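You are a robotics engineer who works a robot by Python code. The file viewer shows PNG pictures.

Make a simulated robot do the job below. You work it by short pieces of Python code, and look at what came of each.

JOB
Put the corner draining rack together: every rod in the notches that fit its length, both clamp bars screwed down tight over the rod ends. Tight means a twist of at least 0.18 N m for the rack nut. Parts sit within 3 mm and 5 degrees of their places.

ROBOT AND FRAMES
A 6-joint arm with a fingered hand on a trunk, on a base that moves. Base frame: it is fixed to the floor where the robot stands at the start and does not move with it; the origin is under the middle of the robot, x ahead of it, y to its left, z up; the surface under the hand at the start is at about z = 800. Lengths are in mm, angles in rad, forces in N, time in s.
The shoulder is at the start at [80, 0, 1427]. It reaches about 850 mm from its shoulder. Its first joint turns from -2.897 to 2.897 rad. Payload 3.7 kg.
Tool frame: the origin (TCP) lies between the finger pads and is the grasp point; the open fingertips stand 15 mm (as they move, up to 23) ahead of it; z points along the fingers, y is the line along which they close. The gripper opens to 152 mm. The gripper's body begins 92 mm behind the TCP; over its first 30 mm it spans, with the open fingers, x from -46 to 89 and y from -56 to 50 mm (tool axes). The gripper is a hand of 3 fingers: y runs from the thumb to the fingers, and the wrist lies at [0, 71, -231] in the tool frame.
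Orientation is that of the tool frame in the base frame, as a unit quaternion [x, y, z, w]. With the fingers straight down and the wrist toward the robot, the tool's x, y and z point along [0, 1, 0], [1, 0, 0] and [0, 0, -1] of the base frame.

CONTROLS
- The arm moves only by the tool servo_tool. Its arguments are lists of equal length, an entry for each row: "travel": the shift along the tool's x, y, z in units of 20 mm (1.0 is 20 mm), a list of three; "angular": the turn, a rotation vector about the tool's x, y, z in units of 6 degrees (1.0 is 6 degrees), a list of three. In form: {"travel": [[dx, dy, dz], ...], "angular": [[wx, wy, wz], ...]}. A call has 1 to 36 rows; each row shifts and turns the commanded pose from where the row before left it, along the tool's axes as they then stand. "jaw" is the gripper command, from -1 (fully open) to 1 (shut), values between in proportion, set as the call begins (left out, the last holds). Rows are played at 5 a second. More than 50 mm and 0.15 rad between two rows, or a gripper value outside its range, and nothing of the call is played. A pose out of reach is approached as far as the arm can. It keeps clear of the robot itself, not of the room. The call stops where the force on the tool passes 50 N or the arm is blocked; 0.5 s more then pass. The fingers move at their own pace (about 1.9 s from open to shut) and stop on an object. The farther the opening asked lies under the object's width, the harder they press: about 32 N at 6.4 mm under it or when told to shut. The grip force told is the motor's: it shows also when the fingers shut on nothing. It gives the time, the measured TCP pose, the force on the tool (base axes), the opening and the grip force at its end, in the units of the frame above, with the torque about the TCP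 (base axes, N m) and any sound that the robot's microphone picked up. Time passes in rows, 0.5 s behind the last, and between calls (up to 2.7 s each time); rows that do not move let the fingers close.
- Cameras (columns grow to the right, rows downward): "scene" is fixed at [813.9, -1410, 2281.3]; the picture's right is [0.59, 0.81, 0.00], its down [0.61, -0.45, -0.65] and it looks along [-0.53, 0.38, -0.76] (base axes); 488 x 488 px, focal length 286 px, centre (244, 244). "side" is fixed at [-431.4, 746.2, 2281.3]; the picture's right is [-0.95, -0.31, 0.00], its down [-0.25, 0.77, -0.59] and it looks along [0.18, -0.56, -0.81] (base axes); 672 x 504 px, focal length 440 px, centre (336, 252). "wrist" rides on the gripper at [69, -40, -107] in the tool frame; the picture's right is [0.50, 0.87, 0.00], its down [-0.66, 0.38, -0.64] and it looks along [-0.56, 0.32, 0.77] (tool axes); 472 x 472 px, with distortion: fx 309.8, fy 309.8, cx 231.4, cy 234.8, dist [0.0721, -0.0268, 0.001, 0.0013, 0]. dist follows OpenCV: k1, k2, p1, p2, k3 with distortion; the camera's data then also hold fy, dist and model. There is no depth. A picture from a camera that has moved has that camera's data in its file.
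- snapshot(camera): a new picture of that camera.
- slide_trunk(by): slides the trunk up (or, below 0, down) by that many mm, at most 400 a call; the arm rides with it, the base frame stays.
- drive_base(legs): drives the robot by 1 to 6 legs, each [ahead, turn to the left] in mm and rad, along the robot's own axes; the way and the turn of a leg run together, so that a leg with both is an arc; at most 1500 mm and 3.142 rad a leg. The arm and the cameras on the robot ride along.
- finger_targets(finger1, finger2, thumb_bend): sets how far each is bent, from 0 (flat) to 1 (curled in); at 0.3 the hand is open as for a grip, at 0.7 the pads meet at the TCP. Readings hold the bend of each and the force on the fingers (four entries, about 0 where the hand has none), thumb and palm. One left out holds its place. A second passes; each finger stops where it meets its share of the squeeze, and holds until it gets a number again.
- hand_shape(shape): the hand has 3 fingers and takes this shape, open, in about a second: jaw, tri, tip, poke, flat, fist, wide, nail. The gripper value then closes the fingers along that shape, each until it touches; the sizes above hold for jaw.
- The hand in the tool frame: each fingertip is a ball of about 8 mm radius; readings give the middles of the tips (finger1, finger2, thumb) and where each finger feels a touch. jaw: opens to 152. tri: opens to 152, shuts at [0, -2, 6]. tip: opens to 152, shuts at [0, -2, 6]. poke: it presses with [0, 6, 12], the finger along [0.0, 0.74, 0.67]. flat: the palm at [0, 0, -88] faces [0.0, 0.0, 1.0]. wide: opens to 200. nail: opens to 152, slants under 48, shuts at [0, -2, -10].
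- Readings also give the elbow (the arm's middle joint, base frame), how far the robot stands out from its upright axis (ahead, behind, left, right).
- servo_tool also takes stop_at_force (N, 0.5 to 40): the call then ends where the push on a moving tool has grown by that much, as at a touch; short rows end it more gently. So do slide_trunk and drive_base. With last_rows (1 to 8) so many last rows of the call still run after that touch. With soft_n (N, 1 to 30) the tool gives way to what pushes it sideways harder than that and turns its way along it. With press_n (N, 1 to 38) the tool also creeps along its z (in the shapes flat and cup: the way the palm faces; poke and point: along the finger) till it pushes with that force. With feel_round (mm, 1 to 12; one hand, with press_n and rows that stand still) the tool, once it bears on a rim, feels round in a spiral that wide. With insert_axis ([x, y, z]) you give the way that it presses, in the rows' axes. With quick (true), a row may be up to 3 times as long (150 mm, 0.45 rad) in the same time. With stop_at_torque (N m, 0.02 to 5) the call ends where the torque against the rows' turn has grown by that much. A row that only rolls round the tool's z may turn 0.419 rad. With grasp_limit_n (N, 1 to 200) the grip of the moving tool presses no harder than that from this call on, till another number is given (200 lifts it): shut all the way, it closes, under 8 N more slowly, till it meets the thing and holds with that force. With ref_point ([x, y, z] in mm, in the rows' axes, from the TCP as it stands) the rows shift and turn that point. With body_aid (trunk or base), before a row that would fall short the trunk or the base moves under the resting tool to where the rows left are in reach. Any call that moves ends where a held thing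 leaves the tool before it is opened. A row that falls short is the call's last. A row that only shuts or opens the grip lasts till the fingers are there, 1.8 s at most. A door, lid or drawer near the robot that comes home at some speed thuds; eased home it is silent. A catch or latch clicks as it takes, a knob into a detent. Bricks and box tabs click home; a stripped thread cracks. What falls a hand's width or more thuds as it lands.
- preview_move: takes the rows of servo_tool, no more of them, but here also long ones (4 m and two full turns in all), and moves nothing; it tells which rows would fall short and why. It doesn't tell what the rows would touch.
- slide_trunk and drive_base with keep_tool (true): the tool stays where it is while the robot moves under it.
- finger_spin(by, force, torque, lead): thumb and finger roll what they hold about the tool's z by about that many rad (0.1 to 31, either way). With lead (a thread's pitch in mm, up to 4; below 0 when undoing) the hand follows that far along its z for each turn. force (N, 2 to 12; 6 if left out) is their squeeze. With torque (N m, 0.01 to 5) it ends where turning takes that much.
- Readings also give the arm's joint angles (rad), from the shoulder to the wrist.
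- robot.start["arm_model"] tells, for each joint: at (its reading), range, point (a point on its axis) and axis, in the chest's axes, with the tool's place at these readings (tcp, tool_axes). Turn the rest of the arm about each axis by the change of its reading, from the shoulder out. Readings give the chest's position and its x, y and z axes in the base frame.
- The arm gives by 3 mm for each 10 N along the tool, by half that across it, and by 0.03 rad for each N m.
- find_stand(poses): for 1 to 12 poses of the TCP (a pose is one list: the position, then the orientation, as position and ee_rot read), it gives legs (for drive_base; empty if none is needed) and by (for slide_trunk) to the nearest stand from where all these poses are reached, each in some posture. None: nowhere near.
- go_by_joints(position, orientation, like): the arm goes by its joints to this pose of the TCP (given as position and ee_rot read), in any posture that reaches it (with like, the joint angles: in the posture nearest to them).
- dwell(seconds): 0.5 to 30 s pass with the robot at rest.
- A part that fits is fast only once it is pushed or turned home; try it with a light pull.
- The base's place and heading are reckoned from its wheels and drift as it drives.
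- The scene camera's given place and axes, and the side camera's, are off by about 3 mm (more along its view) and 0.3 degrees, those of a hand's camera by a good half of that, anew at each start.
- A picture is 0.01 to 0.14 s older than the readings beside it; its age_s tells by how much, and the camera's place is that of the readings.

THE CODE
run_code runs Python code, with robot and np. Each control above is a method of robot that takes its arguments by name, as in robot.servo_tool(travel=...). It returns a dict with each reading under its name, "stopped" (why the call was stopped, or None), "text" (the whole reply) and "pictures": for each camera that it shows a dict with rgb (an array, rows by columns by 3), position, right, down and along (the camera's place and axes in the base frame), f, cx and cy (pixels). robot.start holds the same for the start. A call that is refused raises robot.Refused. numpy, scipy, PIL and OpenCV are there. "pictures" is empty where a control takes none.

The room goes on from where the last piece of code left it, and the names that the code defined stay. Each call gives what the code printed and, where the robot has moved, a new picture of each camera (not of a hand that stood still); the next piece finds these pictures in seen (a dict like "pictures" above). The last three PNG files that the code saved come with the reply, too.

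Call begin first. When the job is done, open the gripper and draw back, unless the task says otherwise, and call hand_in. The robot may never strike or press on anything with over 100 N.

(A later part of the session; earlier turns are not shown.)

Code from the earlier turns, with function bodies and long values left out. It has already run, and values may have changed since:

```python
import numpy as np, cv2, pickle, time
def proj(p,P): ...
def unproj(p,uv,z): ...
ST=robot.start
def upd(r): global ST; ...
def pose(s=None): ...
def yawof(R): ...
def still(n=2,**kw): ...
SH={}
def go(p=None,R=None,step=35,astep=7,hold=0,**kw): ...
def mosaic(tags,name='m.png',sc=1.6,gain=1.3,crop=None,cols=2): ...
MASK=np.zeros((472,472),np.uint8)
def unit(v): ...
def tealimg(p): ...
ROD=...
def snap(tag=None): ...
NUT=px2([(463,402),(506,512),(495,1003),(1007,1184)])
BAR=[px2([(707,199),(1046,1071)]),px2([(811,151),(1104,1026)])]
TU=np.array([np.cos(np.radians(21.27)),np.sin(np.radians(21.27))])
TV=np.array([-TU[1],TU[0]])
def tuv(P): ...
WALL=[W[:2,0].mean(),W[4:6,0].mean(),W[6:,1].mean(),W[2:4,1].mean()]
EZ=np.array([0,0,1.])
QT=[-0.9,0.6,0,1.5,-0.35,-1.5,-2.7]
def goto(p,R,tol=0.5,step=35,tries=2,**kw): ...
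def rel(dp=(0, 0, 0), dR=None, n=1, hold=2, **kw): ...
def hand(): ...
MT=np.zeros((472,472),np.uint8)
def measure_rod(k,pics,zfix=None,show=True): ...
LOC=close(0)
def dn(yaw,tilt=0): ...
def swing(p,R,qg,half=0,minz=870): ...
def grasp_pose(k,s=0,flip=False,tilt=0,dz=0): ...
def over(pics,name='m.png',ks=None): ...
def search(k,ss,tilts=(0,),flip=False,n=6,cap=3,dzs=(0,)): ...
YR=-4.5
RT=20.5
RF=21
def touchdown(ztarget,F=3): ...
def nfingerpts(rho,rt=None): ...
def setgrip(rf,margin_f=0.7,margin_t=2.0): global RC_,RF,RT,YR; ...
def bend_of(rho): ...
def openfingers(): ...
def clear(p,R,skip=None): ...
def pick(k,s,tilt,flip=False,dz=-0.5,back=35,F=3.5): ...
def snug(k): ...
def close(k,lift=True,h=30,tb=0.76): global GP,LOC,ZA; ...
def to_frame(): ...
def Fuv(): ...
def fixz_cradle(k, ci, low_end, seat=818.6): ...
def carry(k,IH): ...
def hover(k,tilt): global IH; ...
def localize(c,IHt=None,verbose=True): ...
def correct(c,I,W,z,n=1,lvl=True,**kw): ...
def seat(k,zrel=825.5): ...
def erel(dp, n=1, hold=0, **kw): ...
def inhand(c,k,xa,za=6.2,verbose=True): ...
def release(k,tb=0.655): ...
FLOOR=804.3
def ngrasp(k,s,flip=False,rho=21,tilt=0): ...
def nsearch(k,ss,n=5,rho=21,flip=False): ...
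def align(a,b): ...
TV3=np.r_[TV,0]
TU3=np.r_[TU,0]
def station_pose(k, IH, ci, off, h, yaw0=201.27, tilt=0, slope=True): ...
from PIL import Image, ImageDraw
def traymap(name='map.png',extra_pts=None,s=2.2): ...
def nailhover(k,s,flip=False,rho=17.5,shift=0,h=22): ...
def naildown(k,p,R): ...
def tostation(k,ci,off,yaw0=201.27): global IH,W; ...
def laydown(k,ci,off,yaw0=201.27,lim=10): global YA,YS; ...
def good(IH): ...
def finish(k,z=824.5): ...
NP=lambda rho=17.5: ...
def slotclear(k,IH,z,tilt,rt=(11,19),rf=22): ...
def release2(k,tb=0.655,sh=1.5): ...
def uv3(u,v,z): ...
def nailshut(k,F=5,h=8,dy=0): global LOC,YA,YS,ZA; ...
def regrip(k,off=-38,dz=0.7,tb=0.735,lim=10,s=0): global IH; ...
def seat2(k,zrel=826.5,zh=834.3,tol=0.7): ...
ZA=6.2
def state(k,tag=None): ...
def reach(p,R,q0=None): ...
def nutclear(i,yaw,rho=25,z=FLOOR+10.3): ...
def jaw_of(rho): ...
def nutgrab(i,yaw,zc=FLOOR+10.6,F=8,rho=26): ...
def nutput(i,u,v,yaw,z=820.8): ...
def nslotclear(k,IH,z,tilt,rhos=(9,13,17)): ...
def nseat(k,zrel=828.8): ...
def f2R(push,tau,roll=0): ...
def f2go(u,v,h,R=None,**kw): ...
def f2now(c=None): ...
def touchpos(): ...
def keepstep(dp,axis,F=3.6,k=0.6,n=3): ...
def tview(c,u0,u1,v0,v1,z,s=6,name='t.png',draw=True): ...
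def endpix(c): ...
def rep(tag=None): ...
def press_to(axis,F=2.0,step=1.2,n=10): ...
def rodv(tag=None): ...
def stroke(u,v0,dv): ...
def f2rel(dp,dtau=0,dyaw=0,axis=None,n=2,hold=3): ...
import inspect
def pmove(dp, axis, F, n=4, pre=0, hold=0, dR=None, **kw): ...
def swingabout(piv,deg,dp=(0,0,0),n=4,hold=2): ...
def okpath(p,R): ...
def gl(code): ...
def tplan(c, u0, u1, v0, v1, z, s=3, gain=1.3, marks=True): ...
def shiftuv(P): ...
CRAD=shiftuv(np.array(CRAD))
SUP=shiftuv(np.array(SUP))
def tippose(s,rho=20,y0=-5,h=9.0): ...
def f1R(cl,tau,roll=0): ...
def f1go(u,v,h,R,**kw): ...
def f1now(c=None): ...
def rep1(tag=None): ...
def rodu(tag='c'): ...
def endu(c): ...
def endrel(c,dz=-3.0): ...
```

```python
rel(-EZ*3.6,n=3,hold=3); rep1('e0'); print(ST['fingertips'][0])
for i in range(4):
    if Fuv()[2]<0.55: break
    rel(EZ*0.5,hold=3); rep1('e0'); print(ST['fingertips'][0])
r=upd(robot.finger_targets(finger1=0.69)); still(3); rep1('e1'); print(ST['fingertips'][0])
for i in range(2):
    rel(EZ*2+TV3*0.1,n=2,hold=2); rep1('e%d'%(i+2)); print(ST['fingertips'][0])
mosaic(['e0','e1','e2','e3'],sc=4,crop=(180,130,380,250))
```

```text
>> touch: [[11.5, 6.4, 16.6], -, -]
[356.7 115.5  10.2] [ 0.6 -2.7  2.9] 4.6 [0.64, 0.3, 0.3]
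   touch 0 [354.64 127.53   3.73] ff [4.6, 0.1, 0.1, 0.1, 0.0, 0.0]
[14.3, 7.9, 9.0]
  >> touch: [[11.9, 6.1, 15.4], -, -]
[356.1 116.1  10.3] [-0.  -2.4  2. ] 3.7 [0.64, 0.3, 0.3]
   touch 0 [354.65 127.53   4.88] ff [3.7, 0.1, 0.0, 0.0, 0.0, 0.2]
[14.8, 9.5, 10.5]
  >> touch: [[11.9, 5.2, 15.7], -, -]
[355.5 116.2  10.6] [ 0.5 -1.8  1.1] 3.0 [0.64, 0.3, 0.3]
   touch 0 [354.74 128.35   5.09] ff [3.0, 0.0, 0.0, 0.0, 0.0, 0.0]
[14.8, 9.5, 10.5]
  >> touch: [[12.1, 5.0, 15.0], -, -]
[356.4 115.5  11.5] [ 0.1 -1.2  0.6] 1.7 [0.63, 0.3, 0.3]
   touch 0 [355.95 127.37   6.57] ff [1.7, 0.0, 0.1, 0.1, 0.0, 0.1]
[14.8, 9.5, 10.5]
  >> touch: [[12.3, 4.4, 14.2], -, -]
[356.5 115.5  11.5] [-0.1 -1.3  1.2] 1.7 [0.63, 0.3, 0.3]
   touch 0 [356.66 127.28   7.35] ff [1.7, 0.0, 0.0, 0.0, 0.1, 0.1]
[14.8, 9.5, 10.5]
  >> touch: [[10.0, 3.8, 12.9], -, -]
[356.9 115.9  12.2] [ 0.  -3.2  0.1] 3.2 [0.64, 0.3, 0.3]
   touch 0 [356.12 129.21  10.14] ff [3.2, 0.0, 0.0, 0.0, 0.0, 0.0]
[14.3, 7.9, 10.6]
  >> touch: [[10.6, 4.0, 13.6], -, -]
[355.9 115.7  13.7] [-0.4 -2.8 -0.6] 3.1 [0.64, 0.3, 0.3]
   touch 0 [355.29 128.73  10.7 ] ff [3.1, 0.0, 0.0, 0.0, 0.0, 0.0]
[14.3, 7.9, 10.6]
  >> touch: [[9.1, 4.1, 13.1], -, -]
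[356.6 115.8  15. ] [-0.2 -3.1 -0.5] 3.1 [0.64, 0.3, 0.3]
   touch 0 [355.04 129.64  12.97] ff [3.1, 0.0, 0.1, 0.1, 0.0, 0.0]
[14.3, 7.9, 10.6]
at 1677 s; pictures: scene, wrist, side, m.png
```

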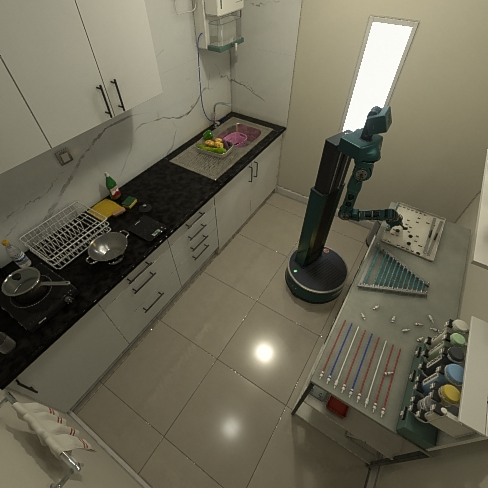

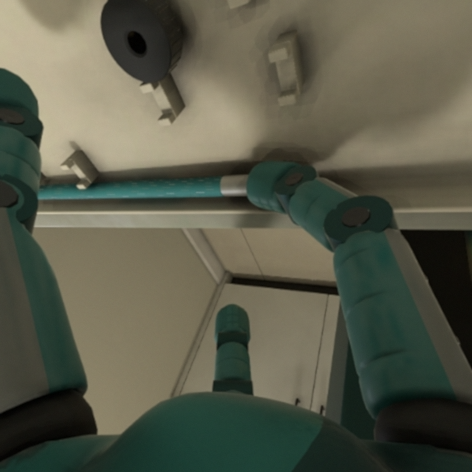

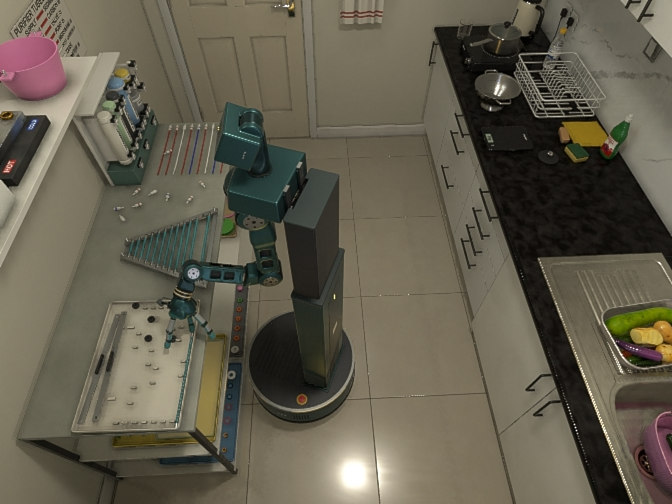

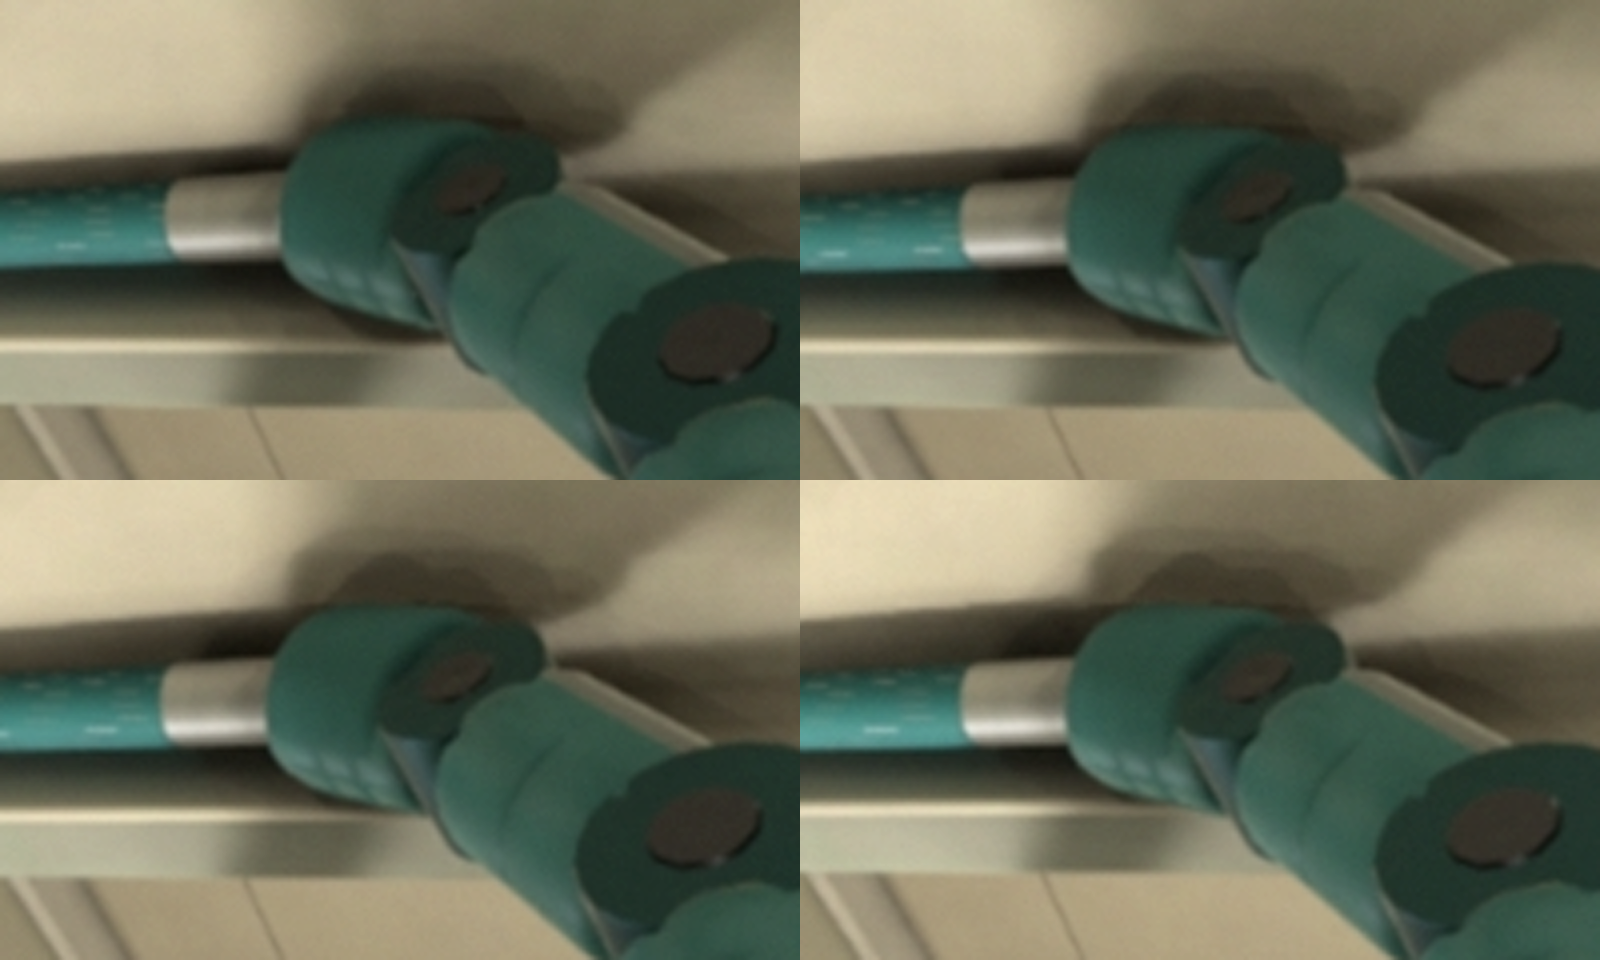

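```python
h=4.5
for i in range(6):
    dh=4.7; dv=((h+dh)**2-h**2)/664; h+=dh
    rel(EZ*dh+TV3*(dv+0.05),n=4,hold=2); rep1('e%d'%min(i,3)); print(ST['fingertips'][0])
    if Fuv()[1]>-1: break
mosaic(['e0','e1','e2','e3'],sc=2,crop=(0,60,380,260)); print(ST['joint angles'])
```

```text
>> touch: [[10.2, 4.5, 12.3], -, -]
[356.4 115.7  19.8] [ 0.1 -3.2 -0.2] 3.1 [0.64, 0.3, 0.3]
   touch 0 [355.28 128.14  18.05] ff [3.1, 0.0, 0.1, 0.0, 0.0, 0.0]
[14.3, 7.9, 10.6]
  >> touch: [[9.4, 3.8, 12.8], -, -]
[356.8 116.4  24.5] [-0.  -3.5 -0.5] 3.2 [0.64, 0.3, 0.3]
   touch 0 [355.63 130.03  22.68] ff [3.2, 0.0, 0.0, 0.0, 0.1, 0.0]
[14.3, 7.9, 10.6]
  >> touch: [[10.3, 4.5, 12.9], -, -]
[356.5 116.7  29.7] [-0.2 -3.1  0. ] 3.0 [0.64, 0.3, 0.3]
   touch 0 [355.4  129.3   27.36] ff [3.0, 0.0, 0.1, 0.1, 0.1, 0.1]
[14.3, 7.9, 10.6]
  >> touch: [[9.6, 3.8, 13.1], -, -]
[357.3 116.4  34.4] [-0.4 -2.8  0.2] 3.0 [0.64, 0.3, 0.3]
   touch 0 [356.27 129.99  32.27] ff [3.0, 0.0, 0.0, 0.1, 0.0, 0.1]
[14.3, 7.9, 10.6]
  >> touch: [[9.3, 3.8, 12.5], -, -]
[356.9 116.5  39.7] [-0.3 -2.6 -0. ] 3.0 [0.65, 0.3, 0.3]
   touch 0 [355.74 130.13  38.18] ff [3.0, 0.0, 0.1, 0.0, 0.1, 0.0]
[14.3, 7.9, 10.6]
  >> touch: [[10.5, 4.0, 13.1], -, -]
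[357.1 117.8  44.4] [ 0.  -3.5  0.1] 3.8 [0.65, 0.3, 0.3]
   touch 0 [356.49 130.64  41.94] ff [3.8, 0.1, 0.1, 0.0, 0.0, 0.0]
[14.3, 7.9, 10.6]
[-0.52, -0.093, 0.0, 2.218, 0.656, -1.428, 2.859]
at 1685 s; pictures: scene, wrist, side, m.png
```

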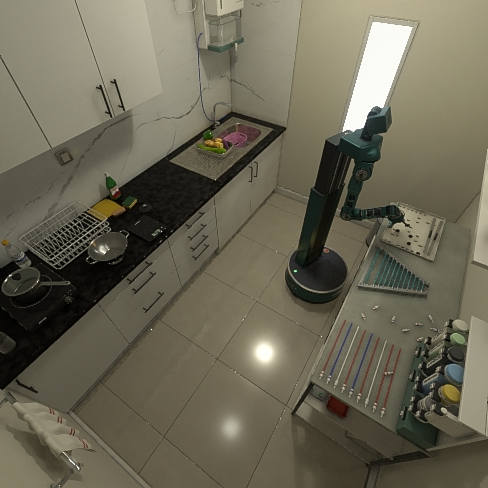

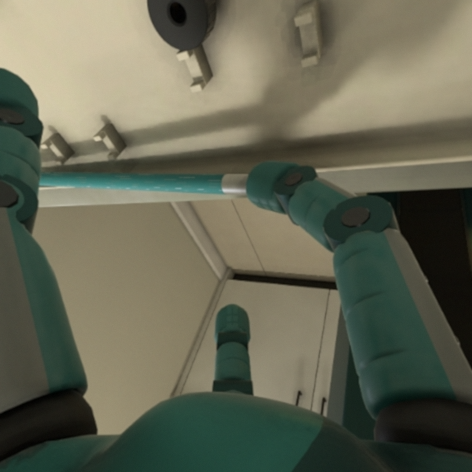

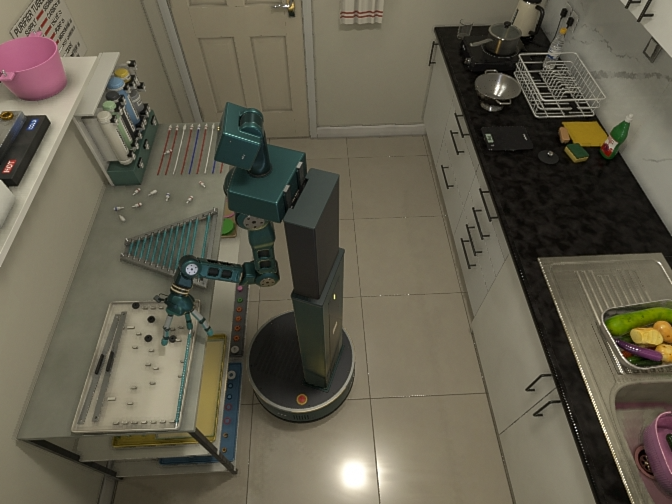

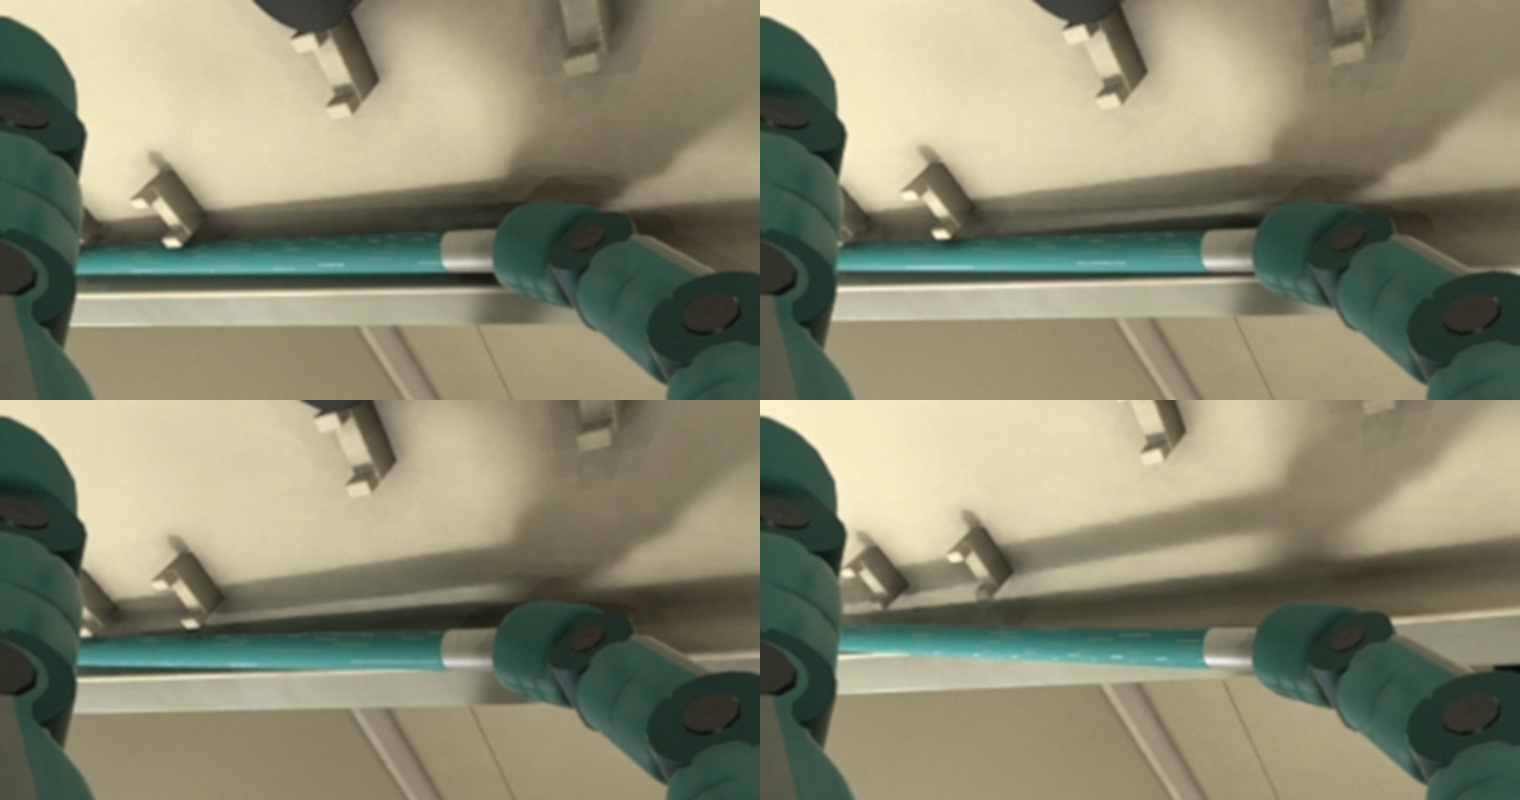

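```python
piv=uv3(360.5,459,FLOOR+5)
for i in range(3):
    swingabout(piv,1.65,TV3*0.05,n=4); c=rep1('e%d'%i); print(ST['fingertips'][0],ST['joint angles'][6])
    if Fuv()[1]>-1: break
P=c['pose'][0]+c['pose'][1]@np.array([10,4.2,12.8]); En=P-EZ*3; e=unit(piv-En); ROD[1]=np.array([En+316*e,En+16*e]); 
c['mask']=MT; measure_rod(1,[c]); A,B=ROD[1]
for v in (233.4,285.3):
    t=(v-tuv(B)[1])/(tuv(A)[1]-tuv(B)[1]); Q=B+t*(A-B); print(v,tuv(Q),Q[2]-FLOOR)
mosaic(['e2'],sc=3,crop=(0,60,380,260),cols=1)
```

```text
>> touch: [[10.1, 4.3, 13.5], -, -]
[366.  117.   44.9] [-0.4 -4.  -0.2] 3.4 [0.65, 0.3, 0.3]
   touch 0 [364.53 130.08  42.09] ff [3.4, 0.0, 0.0, 0.1, 0.0, 0.1]
[14.3, 7.9, 10.6] 2.836
  >> touch: [[9.9, 3.7, 13.6], -, -]
[377.  117.3  44.5] [-0.  -2.7 -0.4] 2.8 [0.65, 0.3, 0.3]
   touch 0 [375.42 130.85  41.72] ff [2.8, 0.0, 0.0, 0.0, 0.0, 0.0]
[14.3, 7.9, 10.6] 2.808
  >> touch: [[9.8, 4.9, 13.8], -, -]
[386.2 118.6  44.7] [ 0.2 -3.3 -0.2] 3.2 [0.65, 0.3, 0.3]
   touch 0 [383.38 131.53  41.62] ff [3.2, 0.1, 0.0, 0.0, 0.0, 0.0]
[14.3, 7.9, 10.6] 2.78
rod 1 moved [ 0.19 -0.41  0.   -0.19  0.41 -0.  ] uv [361.55 444.5  382.94 147.83] n [(0, [])] rms 0.00
233.4 [376.77 233.4 ] 28.863992601728114
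285.3 [373.03 285.3 ] 23.36196232058512
at 1689 s; pictures: scene, wrist, side, m.png
```

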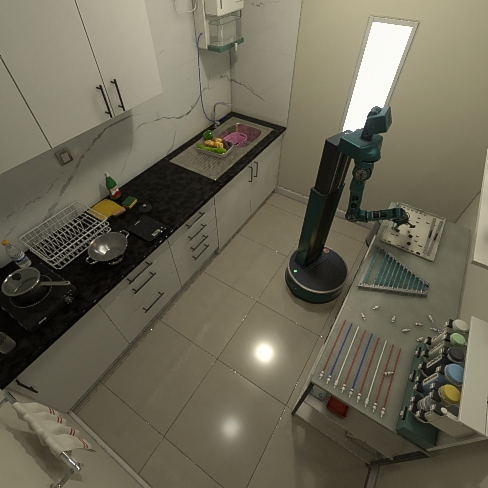

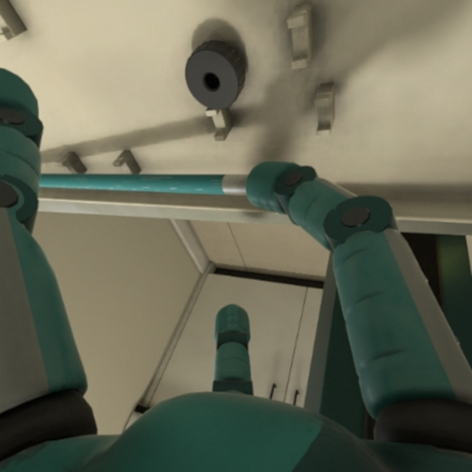

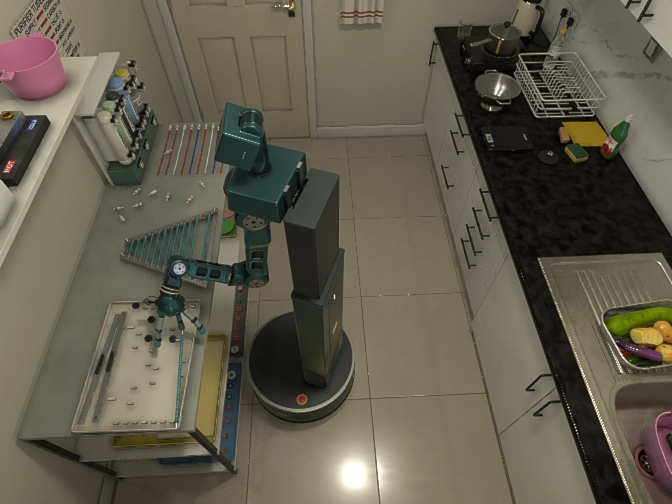

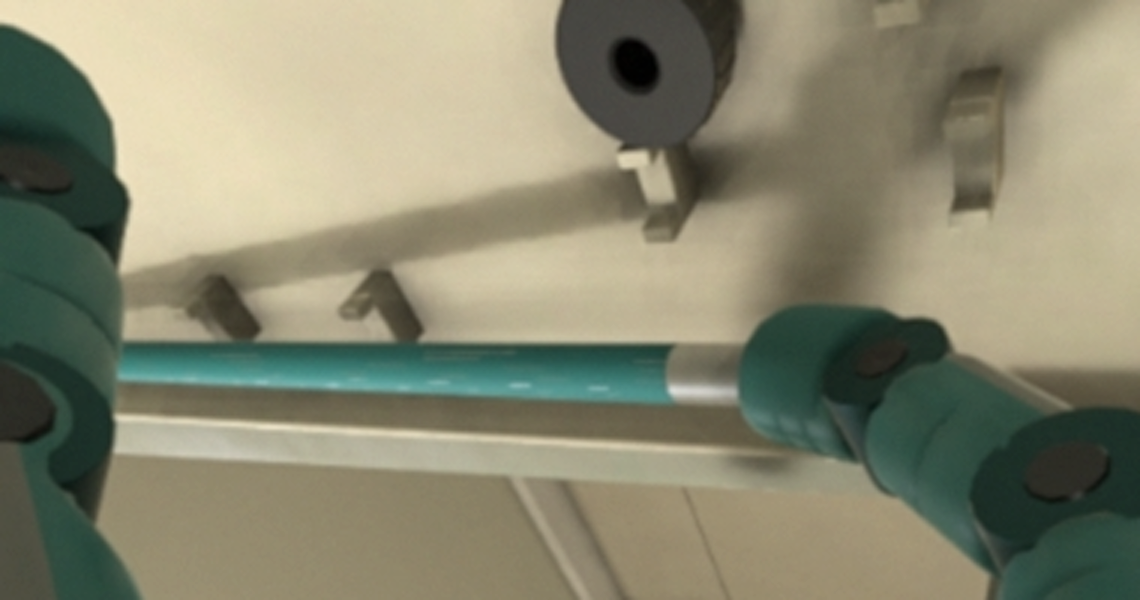

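```python
def rowat(c,x,y0,w=16):
    T=tealimg(c); col=T[int(y0)-w:int(y0)+w+1,int(x)-2:int(x)+3].mean(1); ww=np.clip((col/col.max()-0.25)/0.3,0,1); return int(y0)-w+(ww*np.arange(2*w+1)).sum()/ww.sum()
for v in (160,200,233.4,285.3,310):
    t=(v-tuv(B)[1])/(tuv(A)[1]-tuv(B)[1]); Q=B+t*(A-B); px=proj(c,Q); y=rowat(c,px[0],px[1]); print(v,px,round(y,1),tuv(unproj(c,np.array([px[0],y]),Q[2])))
print([proj(c,np.r_[CRAD[i]+s*7*TU,818.5]) for i in (11,12) for s in (1,-1)])
h=33.5
for i in range(5):
    dh=2; dv=(h**2-(h-dh)**2)/664; h-=dh
    rel(-EZ*dh-TV3*dv,n=2,hold=3); c=rep1('e%d'%min(i,3)); print(ST['fingertips'][0])
    if Fuv()[2]>0.9: break
mosaic(['e0','e1','e2','e3'],sc=2.5,crop=(0,100,330,240))
```

```text
160 [204.24 183.91] 184.3 [381.82 160.09]
200 [148.25 182.67] 183.0 [378.96 200.12]
233.4 [110.13 181.73] 181.7 [376.79 233.38]
285.3 [ 61.92 180.47] 180.6 [372.88 285.44]
310 [ 42.6  179.95] 180.3 [370.87 310.39]
[array([ 62.55, 163.11]), array([ 75.1 , 178.77]), array([119.53, 162.86]), array([130.4, 179.9])]
  >> touch: [[8.9, 5.2, 13.8], -, -]
[385.8 118.2  42.9] [ 0.5 -2.7 -0.1] 3.4 [0.65, 0.3, 0.3]
   touch 0 [382.15 131.51  40.04] ff [3.4, 0.0, 0.0, 0.1, 0.0, 0.1]
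[14.3, 7.9, 10.6]
  >> touch: [[10.1, 5.1, 14.5], -, -]
[386.4 118.2  41.2] [ 0.1 -3.1  0. ] 3.1 [0.65, 0.3, 0.3]
   touch 0 [383.52 131.03  37.35] ff [3.1, 0.0, 0.1, 0.0, 0.0, 0.0]
[14.3, 7.9, 10.6]
  >> touch: [[9.4, 5.4, 14.0], -, -]
[386.8 118.1  37.9] [ 0.3 -2.9  0.3] 2.8 [0.65, 0.3, 0.3]
   touch 0 [383.33 130.98  34.7 ] ff [2.8, 0.1, 0.1, 0.0, 0.1, 0.0]
[14.3, 7.9, 10.6]
  >> touch: [[9.8, 4.9, 14.4], -, -]
[386.8 117.9  36.1] [ 0.3 -3.   0.5] 3.2 [0.65, 0.3, 0.3]
   touch 0 [383.84 130.99  32.49] ff [3.2, 0.1, 0.1, 0.1, 0.0, 0.0]
[14.3, 7.9, 10.6]
  >> touch: [[9.9, 5.0, 12.8], -, -]
[387.3 117.8  34.8] [ 0.7 -4.2  0.6] 3.9 [0.65, 0.3, 0.3]
   touch 0 [384.54 130.16  32.58] ff [3.9, 0.0, 0.0, 0.0, 0.0, 0.0]
[14.3, 7.9, 10.6]
at 1694 s; pictures: scene, wrist, side, m.png
```

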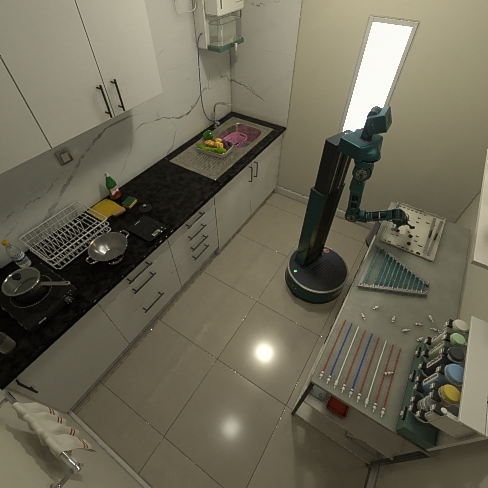

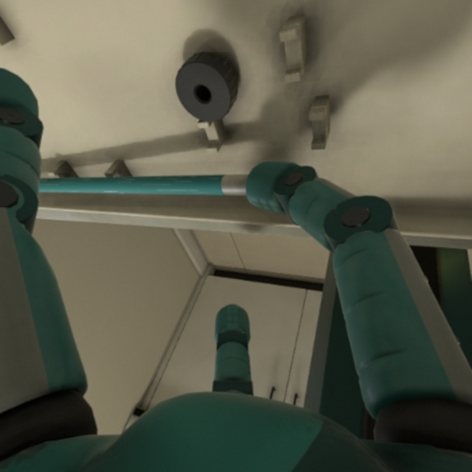

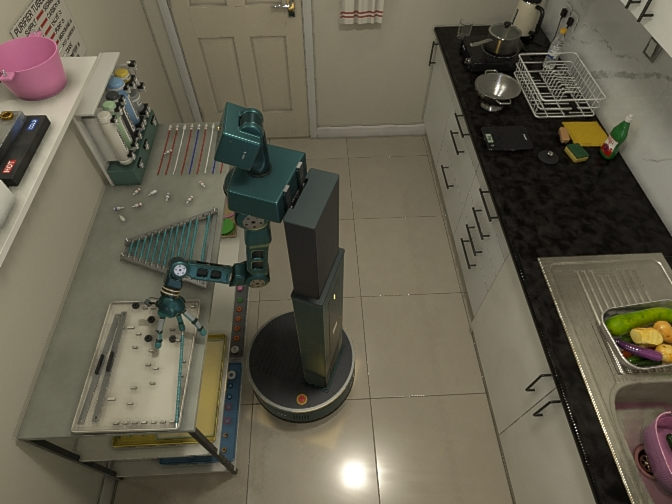

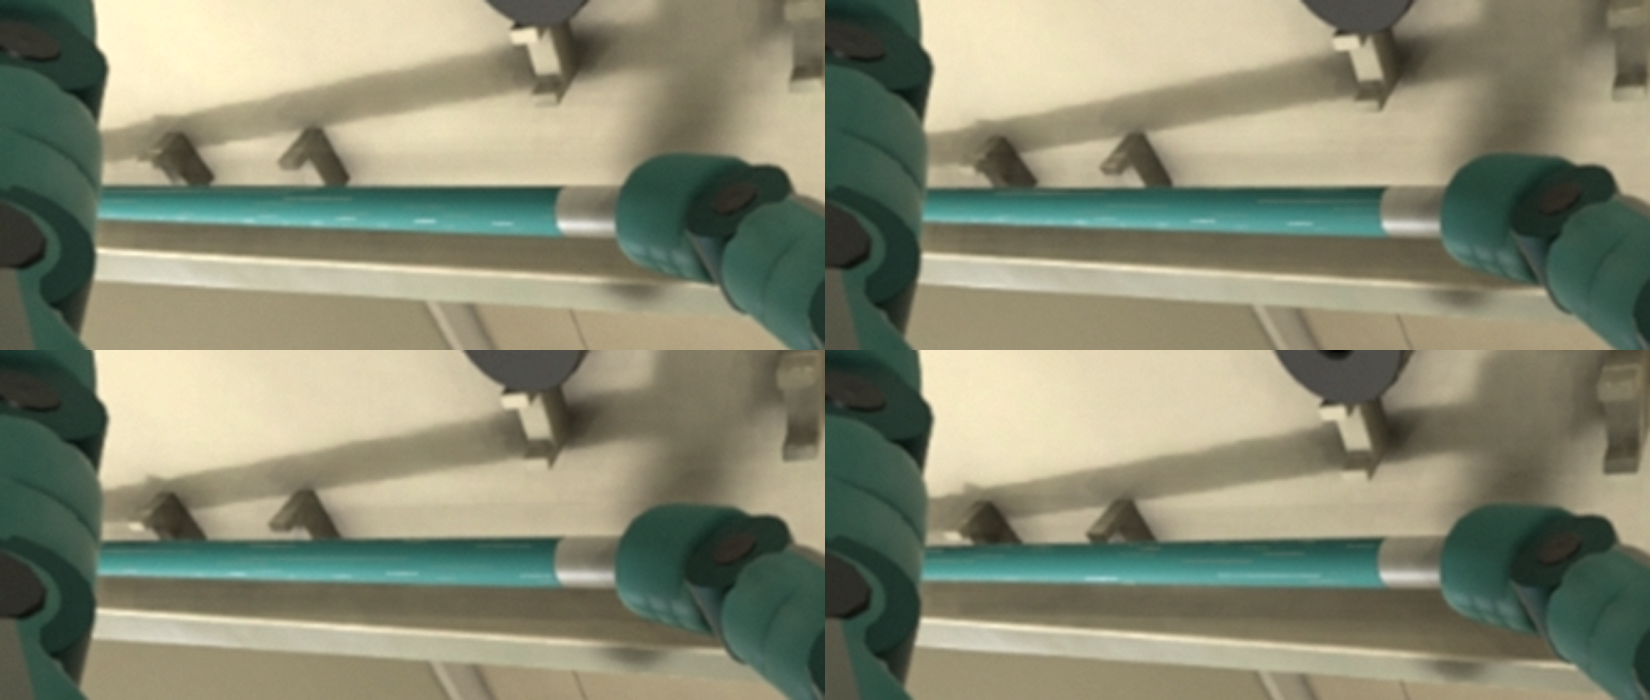

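```python
rel(-EZ*2+TU3*0.3-TV3*0.2,n=2,hold=3); c=rep1('e0')
r=upd(robot.finger_targets(finger1=0.61)); still(2); c=rep1('e1'); erel(-TV3*4+EZ*3,hold=0); erel((0,0,50),n=3,hold=1)
upd(robot.hand_shape(shape='tip')); still(1,jaw=-1)
SV=[]
for i,(u,v) in enumerate([(440,200),(440,340)]):
    RV=f2R(35,25,0); goto(uv3(u,v,895),RV,tries=1); c=snap('v%d'%i); c['mask']=MT; SV.append(c)
En=uv3(384.5,129,FLOOR+26); e=unit(piv-En); ROD[1]=np.array([En+316*e,En+16*e]); measure_rod(1,SV); over(SV)
```

```text
>> touch: [[9.3, 4.0, 12.3], -, -]
[387.8 117.6  33. ] [ 1.2 -3.2  0.6] 3.1 [0.65, 0.3, 0.3]
   touch 0 [385.41 130.9   31.61] ff [3.1, 0.0, 0.0, 0.0, 0.0, 0.1]
[387.3 118.2  32.6] [-0.1  0.1 -0.2] 0.0 [0.59, 0.3, 0.31]
rod 1 moved [ 0.29  1.78 -0.   -1.05  2.15 -0.  ] uv [362.54 445.09 383.14 147.31] n [(7, [1]), (14, [])] rms 0.09
at 1704 s; pictures: scene, wrist, side, m.png
```

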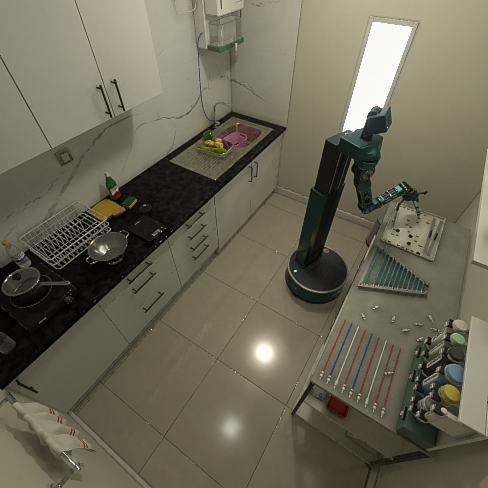

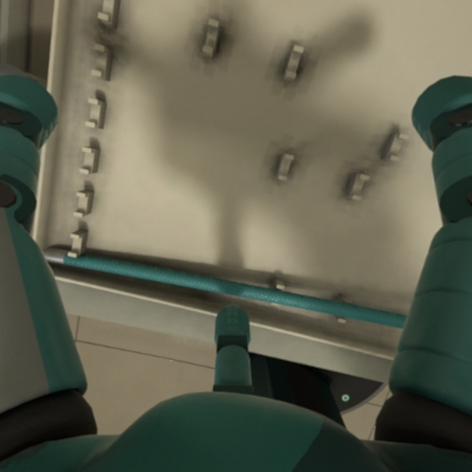

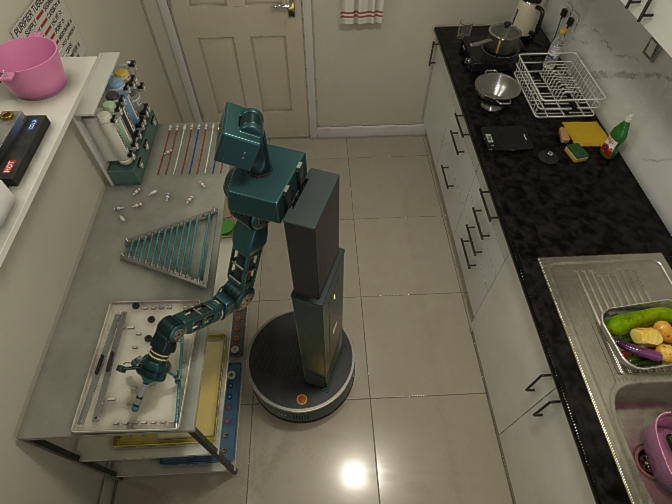

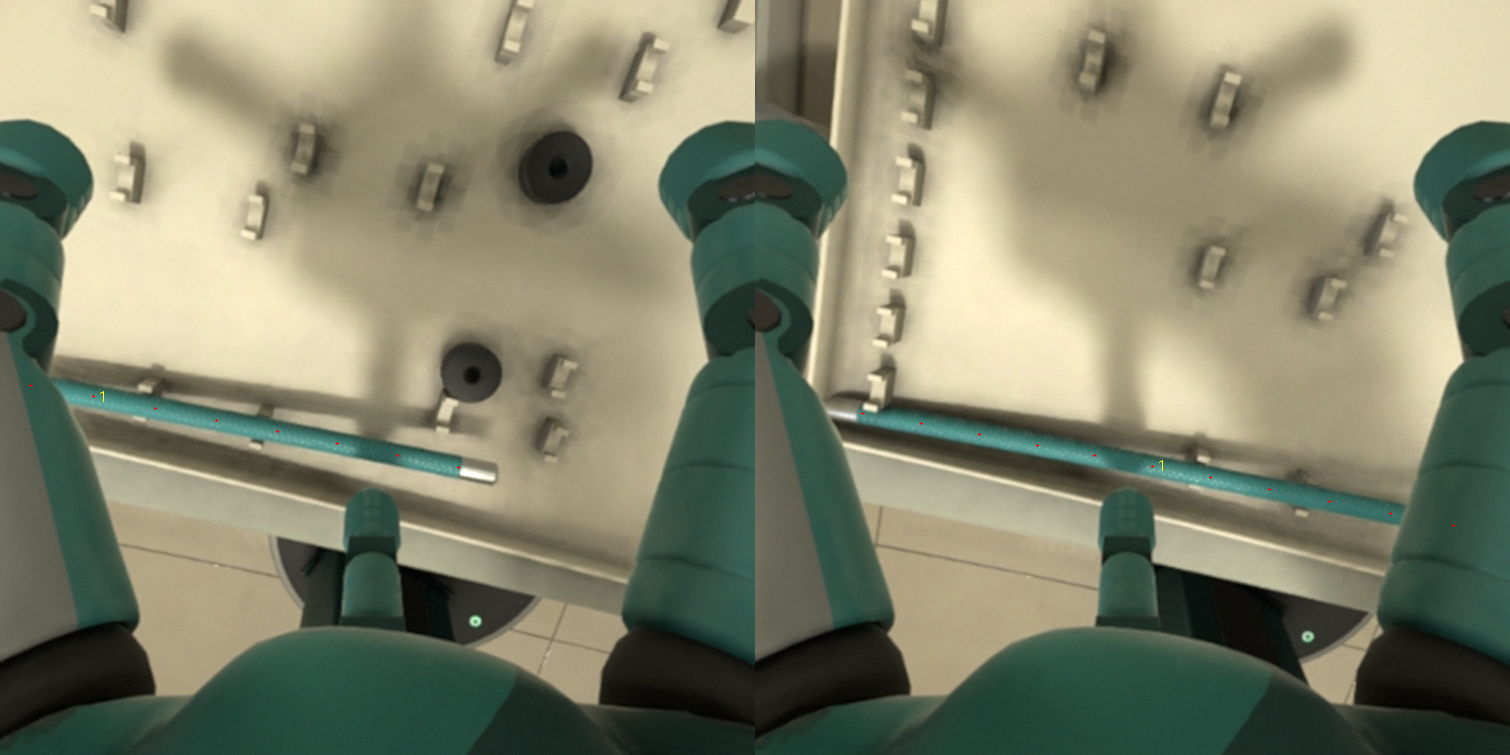

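```python
Image.fromarray(np.hstack([tplan(SH['v1'],335,500,210,470,818.5,3.5),tplan(SH['v0'],335,500,90,330,818.5,3.5)])).save('a.png')
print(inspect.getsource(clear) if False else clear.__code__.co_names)
for rf in (22,16,12):
    setgrip(rf); print('rf',rf,RT,YR)
    search(1,[-32,-26,32,35,38,95,100],tilts=(0,-8,-15),n=5,dzs=(0,))
setgrip(22); print(RF,RT,YR,RC_)
```

```text
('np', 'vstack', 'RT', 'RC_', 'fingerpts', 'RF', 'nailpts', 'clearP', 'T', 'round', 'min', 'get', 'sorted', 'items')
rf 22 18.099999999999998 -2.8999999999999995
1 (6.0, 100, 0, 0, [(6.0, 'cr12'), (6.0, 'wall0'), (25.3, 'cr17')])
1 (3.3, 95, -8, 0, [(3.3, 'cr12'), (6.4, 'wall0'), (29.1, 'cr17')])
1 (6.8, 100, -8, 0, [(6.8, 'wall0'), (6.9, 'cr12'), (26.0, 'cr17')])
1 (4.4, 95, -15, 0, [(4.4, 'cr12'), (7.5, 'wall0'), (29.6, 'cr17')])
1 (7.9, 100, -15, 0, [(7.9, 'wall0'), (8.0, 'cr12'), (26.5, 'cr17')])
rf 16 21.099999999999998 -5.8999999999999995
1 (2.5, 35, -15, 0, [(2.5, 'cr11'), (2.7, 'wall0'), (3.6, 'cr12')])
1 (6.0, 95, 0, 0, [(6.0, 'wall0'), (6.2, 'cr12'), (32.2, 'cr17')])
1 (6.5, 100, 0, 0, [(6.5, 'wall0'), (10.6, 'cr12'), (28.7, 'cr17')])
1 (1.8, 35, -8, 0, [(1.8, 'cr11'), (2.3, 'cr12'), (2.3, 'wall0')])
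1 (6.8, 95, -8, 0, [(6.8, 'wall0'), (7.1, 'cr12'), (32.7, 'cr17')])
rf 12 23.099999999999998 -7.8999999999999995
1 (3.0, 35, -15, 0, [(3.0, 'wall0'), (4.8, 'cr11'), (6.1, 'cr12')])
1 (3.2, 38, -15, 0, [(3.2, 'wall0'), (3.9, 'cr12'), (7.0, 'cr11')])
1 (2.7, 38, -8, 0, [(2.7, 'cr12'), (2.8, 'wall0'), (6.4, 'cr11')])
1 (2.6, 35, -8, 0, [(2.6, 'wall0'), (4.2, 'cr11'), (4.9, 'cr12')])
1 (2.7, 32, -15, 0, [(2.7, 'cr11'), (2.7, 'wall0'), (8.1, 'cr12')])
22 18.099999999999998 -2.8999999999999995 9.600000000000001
at 1704 s; pictures: a.png
```

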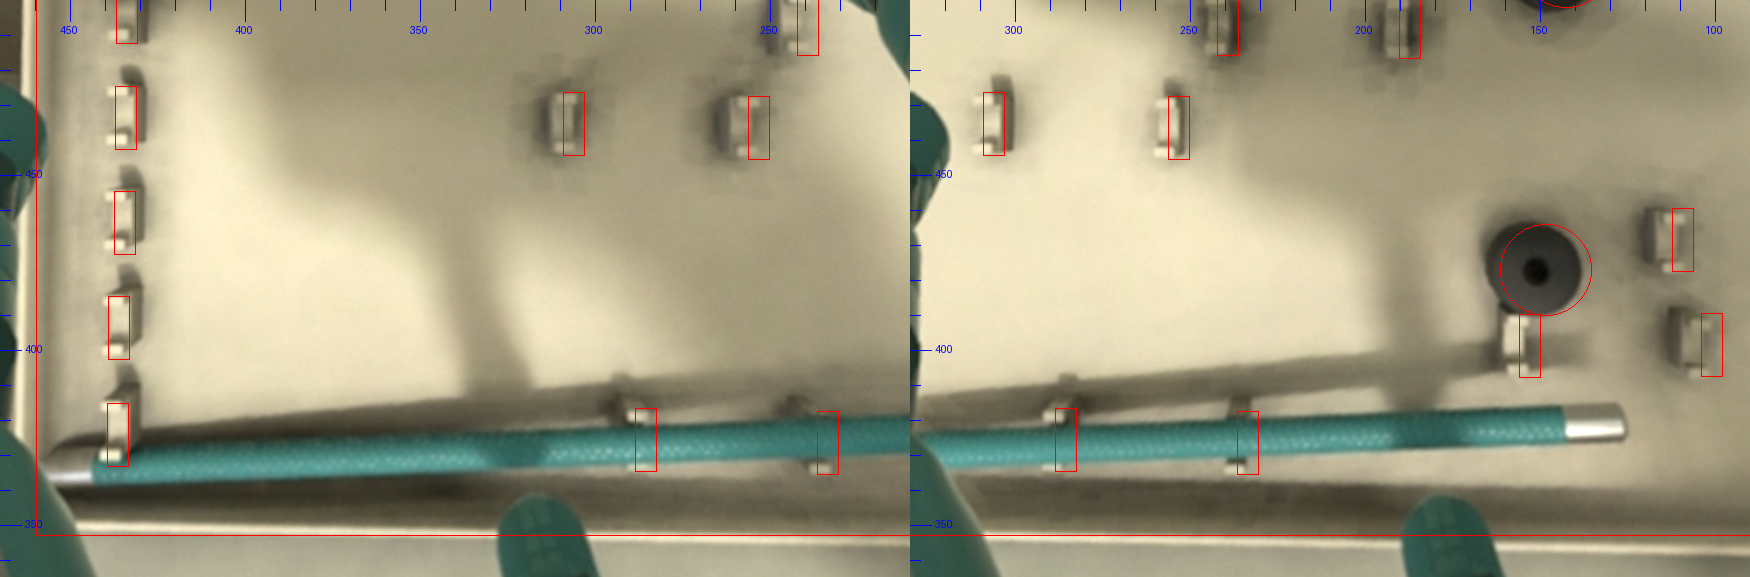

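```python
CRAD=CRAD+2.5*TV; SUP=SUP+2*TV; NUT=NUT+2.3*TV; BAR=[b+2*TV for b in BAR]; WALL[2]+=2.5; WALL[3]+=2.5
setgrip(14,0.7,1.5); print(RF,RT,YR); search(1,[31,34,37],tilts=(-8,-12,-15),n=3)
still(1,grasp_limit_n=12); openfingers(); openfingers(); hand()
p,R=pose(); go([p[0],p[1],950],R); go([540,-40,950],dn(201,15)); swing([470,340,950],dn(201,15),QT,0,860)
p,R=grasp_pose(1,34,False,-12,0); print(yawof(R),reach(p,R))
goto(p+[0,0,70],R,tries=1); c1=snap('a'); c1['mask']=MASK; goto(p+[0,0,28],R,step=15); c2=snap('b'); c2['mask']=MASK
measure_rod(1,[c1,c2]+SV); print(ROD[1][:,2]-FLOOR); over([c1,c2])
```

```text
14 21.599999999999998 -6.8999999999999995
1 (2.7, 34, -15, 0, [(2.7, 'wall0'), (3.7, 'cr12'), (4.6, 'cr11')])
1 (2.5, 31, -15, 0, [(2.5, 'wall0'), (2.6, 'cr11'), (5.8, 'cr12')])
1 (2.3, 34, -8, 0, [(2.3, 'wall0'), (2.5, 'cr12'), (4.1, 'cr11')])
   tips [[19.2, 11.5, 8.7], [-19.8, 10.8, 8.0], [0.2, -22.0, 5.9]] ff [0.1, 0.1, 0.0, 0.0, 0.0, 0.1] gap 24.0 gf 0.0 meanF [-0.1, -0.14, -0.37]
204.45298832060112 (0.0, array([-1.21,  0.37,  0.  ,  1.63, -0.38, -1.66, -2.49]))
rod 1 moved [-0.29 -0.43 -0.11  0.19 -0.02 -0.07] uv [362.12 444.8  383.3  147.22] n [(22, [0]), (28, [0]), (6, [1]), (14, [])] rms 0.23
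[ 5.87 24.91]
at 1726 s; pictures: scene, wrist, side, m.png
```

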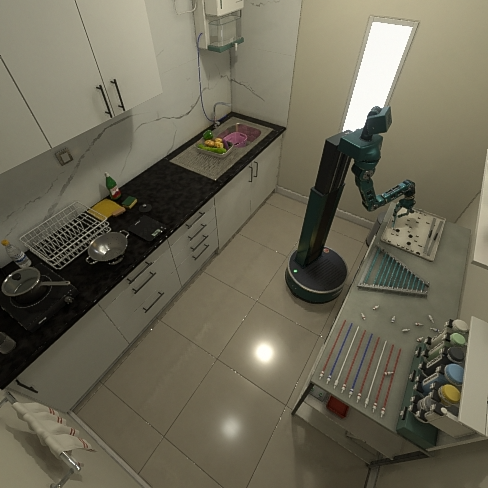

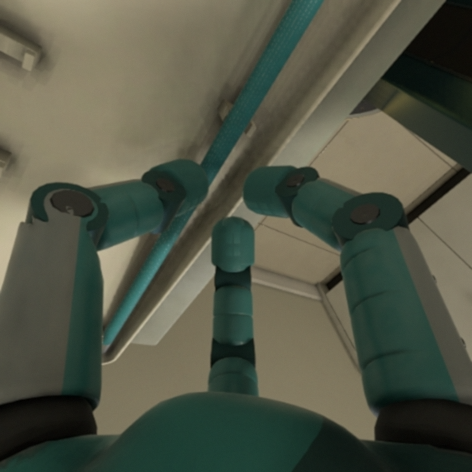

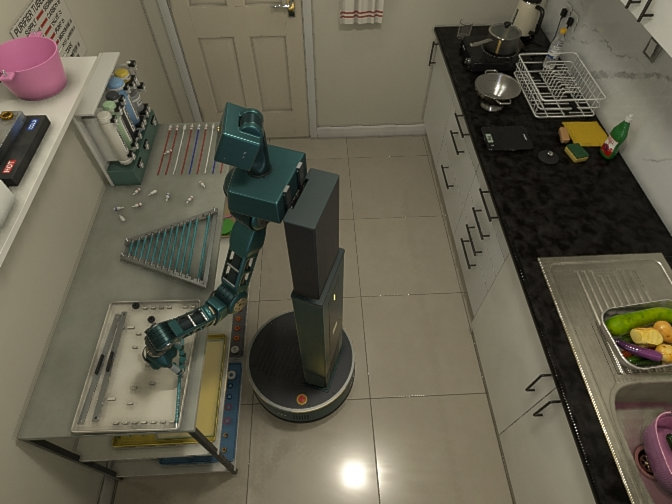

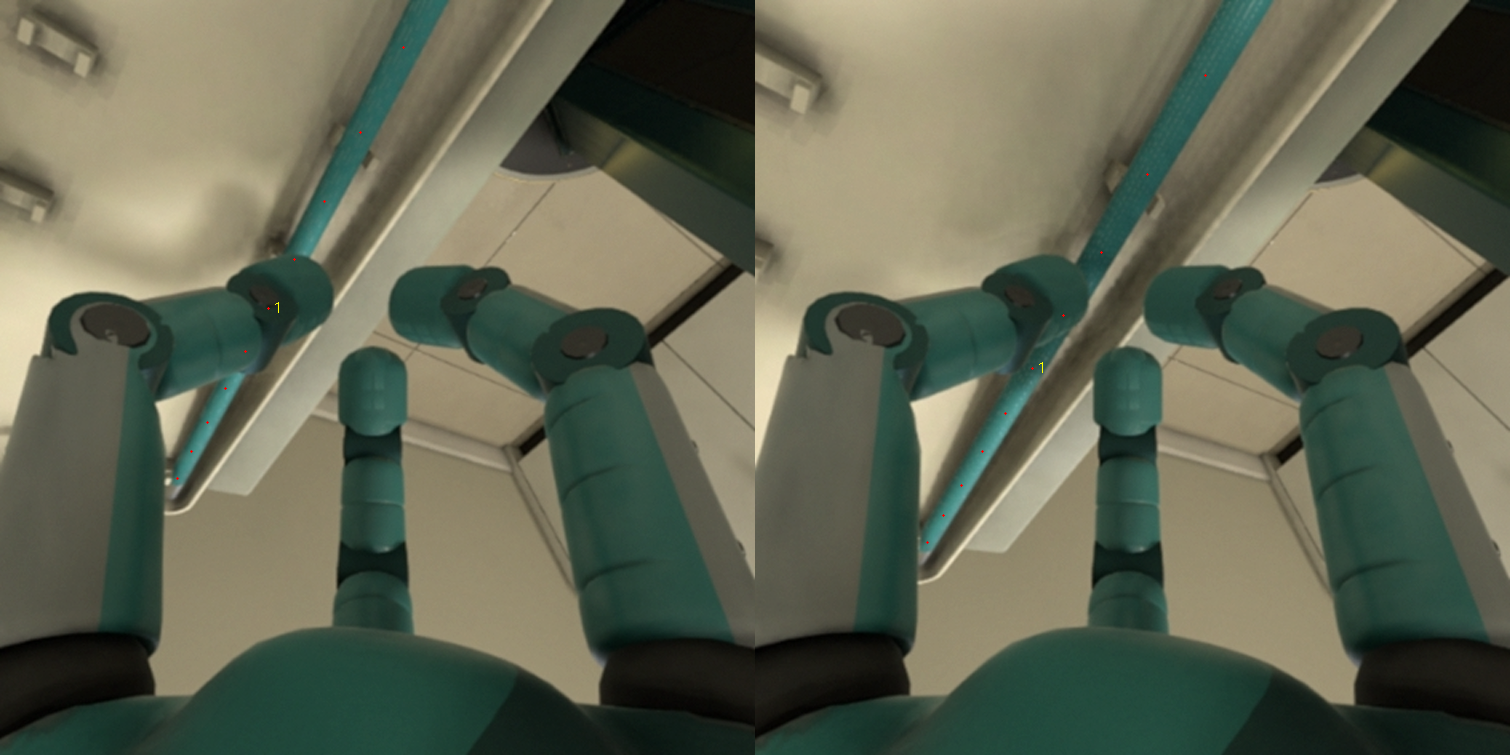

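```python
hand(); YA=-4.8; YS=2
ok=pick(1,34,-12,dz=0.7); print(ok); hand()
if ok:
    snug(1); IH=close(1,lift=False,tb=0.72); 
    rel((0,0,8),n=3,hold=3); hand(); IH=inhand(snap('p2'),1,LOC[0,0],ZA)
mosaic(['p0','p1','p2'],sc=1.3,cols=3)
```

```text
tips [[12.3, 7.6, 5.6], [-12.7, 7.1, 5.5], [0.2, -22.0, 5.9]] ff [0.1, 0.1, 0.0, 0.0, 0.1, 0.0] gap 16.2 gf 0.2 meanF [-0.48, 0.01, -0.15]
[(2.5, 'wall0'), (3.4, 'cr12'), (4.8, 'cr11')]
down t1730 p [249.1 377.8 828.5] yaw 204.5 tilt 12.4 F [-0.5, 1.1, -0.3] T [-0.01, -0.03, 0.02] gap 16.2 gf 0.0 q [-1.21  0.37  0.    1.63 -0.38 -1.66 -2.49] 
err [ 0.17 -0.27 -0.22] rod in tool [-183.77   -6.57    6.82  115.17   -6.94    6.29]
True
   tips [[12.3, 7.6, 5.6], [-12.7, 7.1, 5.5], [0.2, -22.0, 5.9]] ff [0.0, 0.0, 0.0, 0.1, 0.0, 0.1] gap 16.2 gf 0.0 meanF [0.04, -0.12, 0.3]
snug 2.9484669623242308
  >> touch: [-, [-11.7, 0.6, 5.5], -]
  >> touch: [-, [-20.2, 4.8, -4.7], [0.1, -2.3, -6.3]]
  >> touch: [[30.1, 8.6, -15.1], [-28.2, 7.2, -8.1], [-1.0, 1.2, -7.6]]
  >> touch: [[30.5, 8.9, -16.1], [-27.5, 7.4, -9.7], [-0.2, 1.0, -7.8]]
   tips [[13.4, 6.9, 7.1], [-13.4, 7.7, 7.7], [-0.4, 1.0, -0.2]] ff [1.1, 0.7, 0.0, 0.0, 2.7, 0.1] gap 0.6 gf 1.6 meanF [0.09, -0.06, -0.16]
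expected in hand [-183.88   -3.32    6.51  115.06   -3.79    6.08]
inhand [-183.88   -4.8     6.25] [115.22  -4.8    6.25] n 0 [] res [0. 0. 0. 0. 0. 0.]
  >> touch: [-, [-21.3, 5.3, -5.0], [0.5, -2.1, -4.5]] | stopped in row 2: the held thing left the tool; the commanded pose is 
   tips [[12.1, 6.8, 5.7], [-12.9, 6.7, 7.3], [0.1, -3.7, 4.1]] ff [0.0, 0.8, 0.1, 0.0, 1.2, 0.1] gap 1.1 gf 1.1 meanF [0.09, -0.06, -0.16]
inhand [-183.88   -4.8     6.25] [115.22  -4.8    6.25] n 0 [] res [0. 0. 0. 0. 0. 0.]
at 1736 s; pictures: scene, wrist, side, m.png
```

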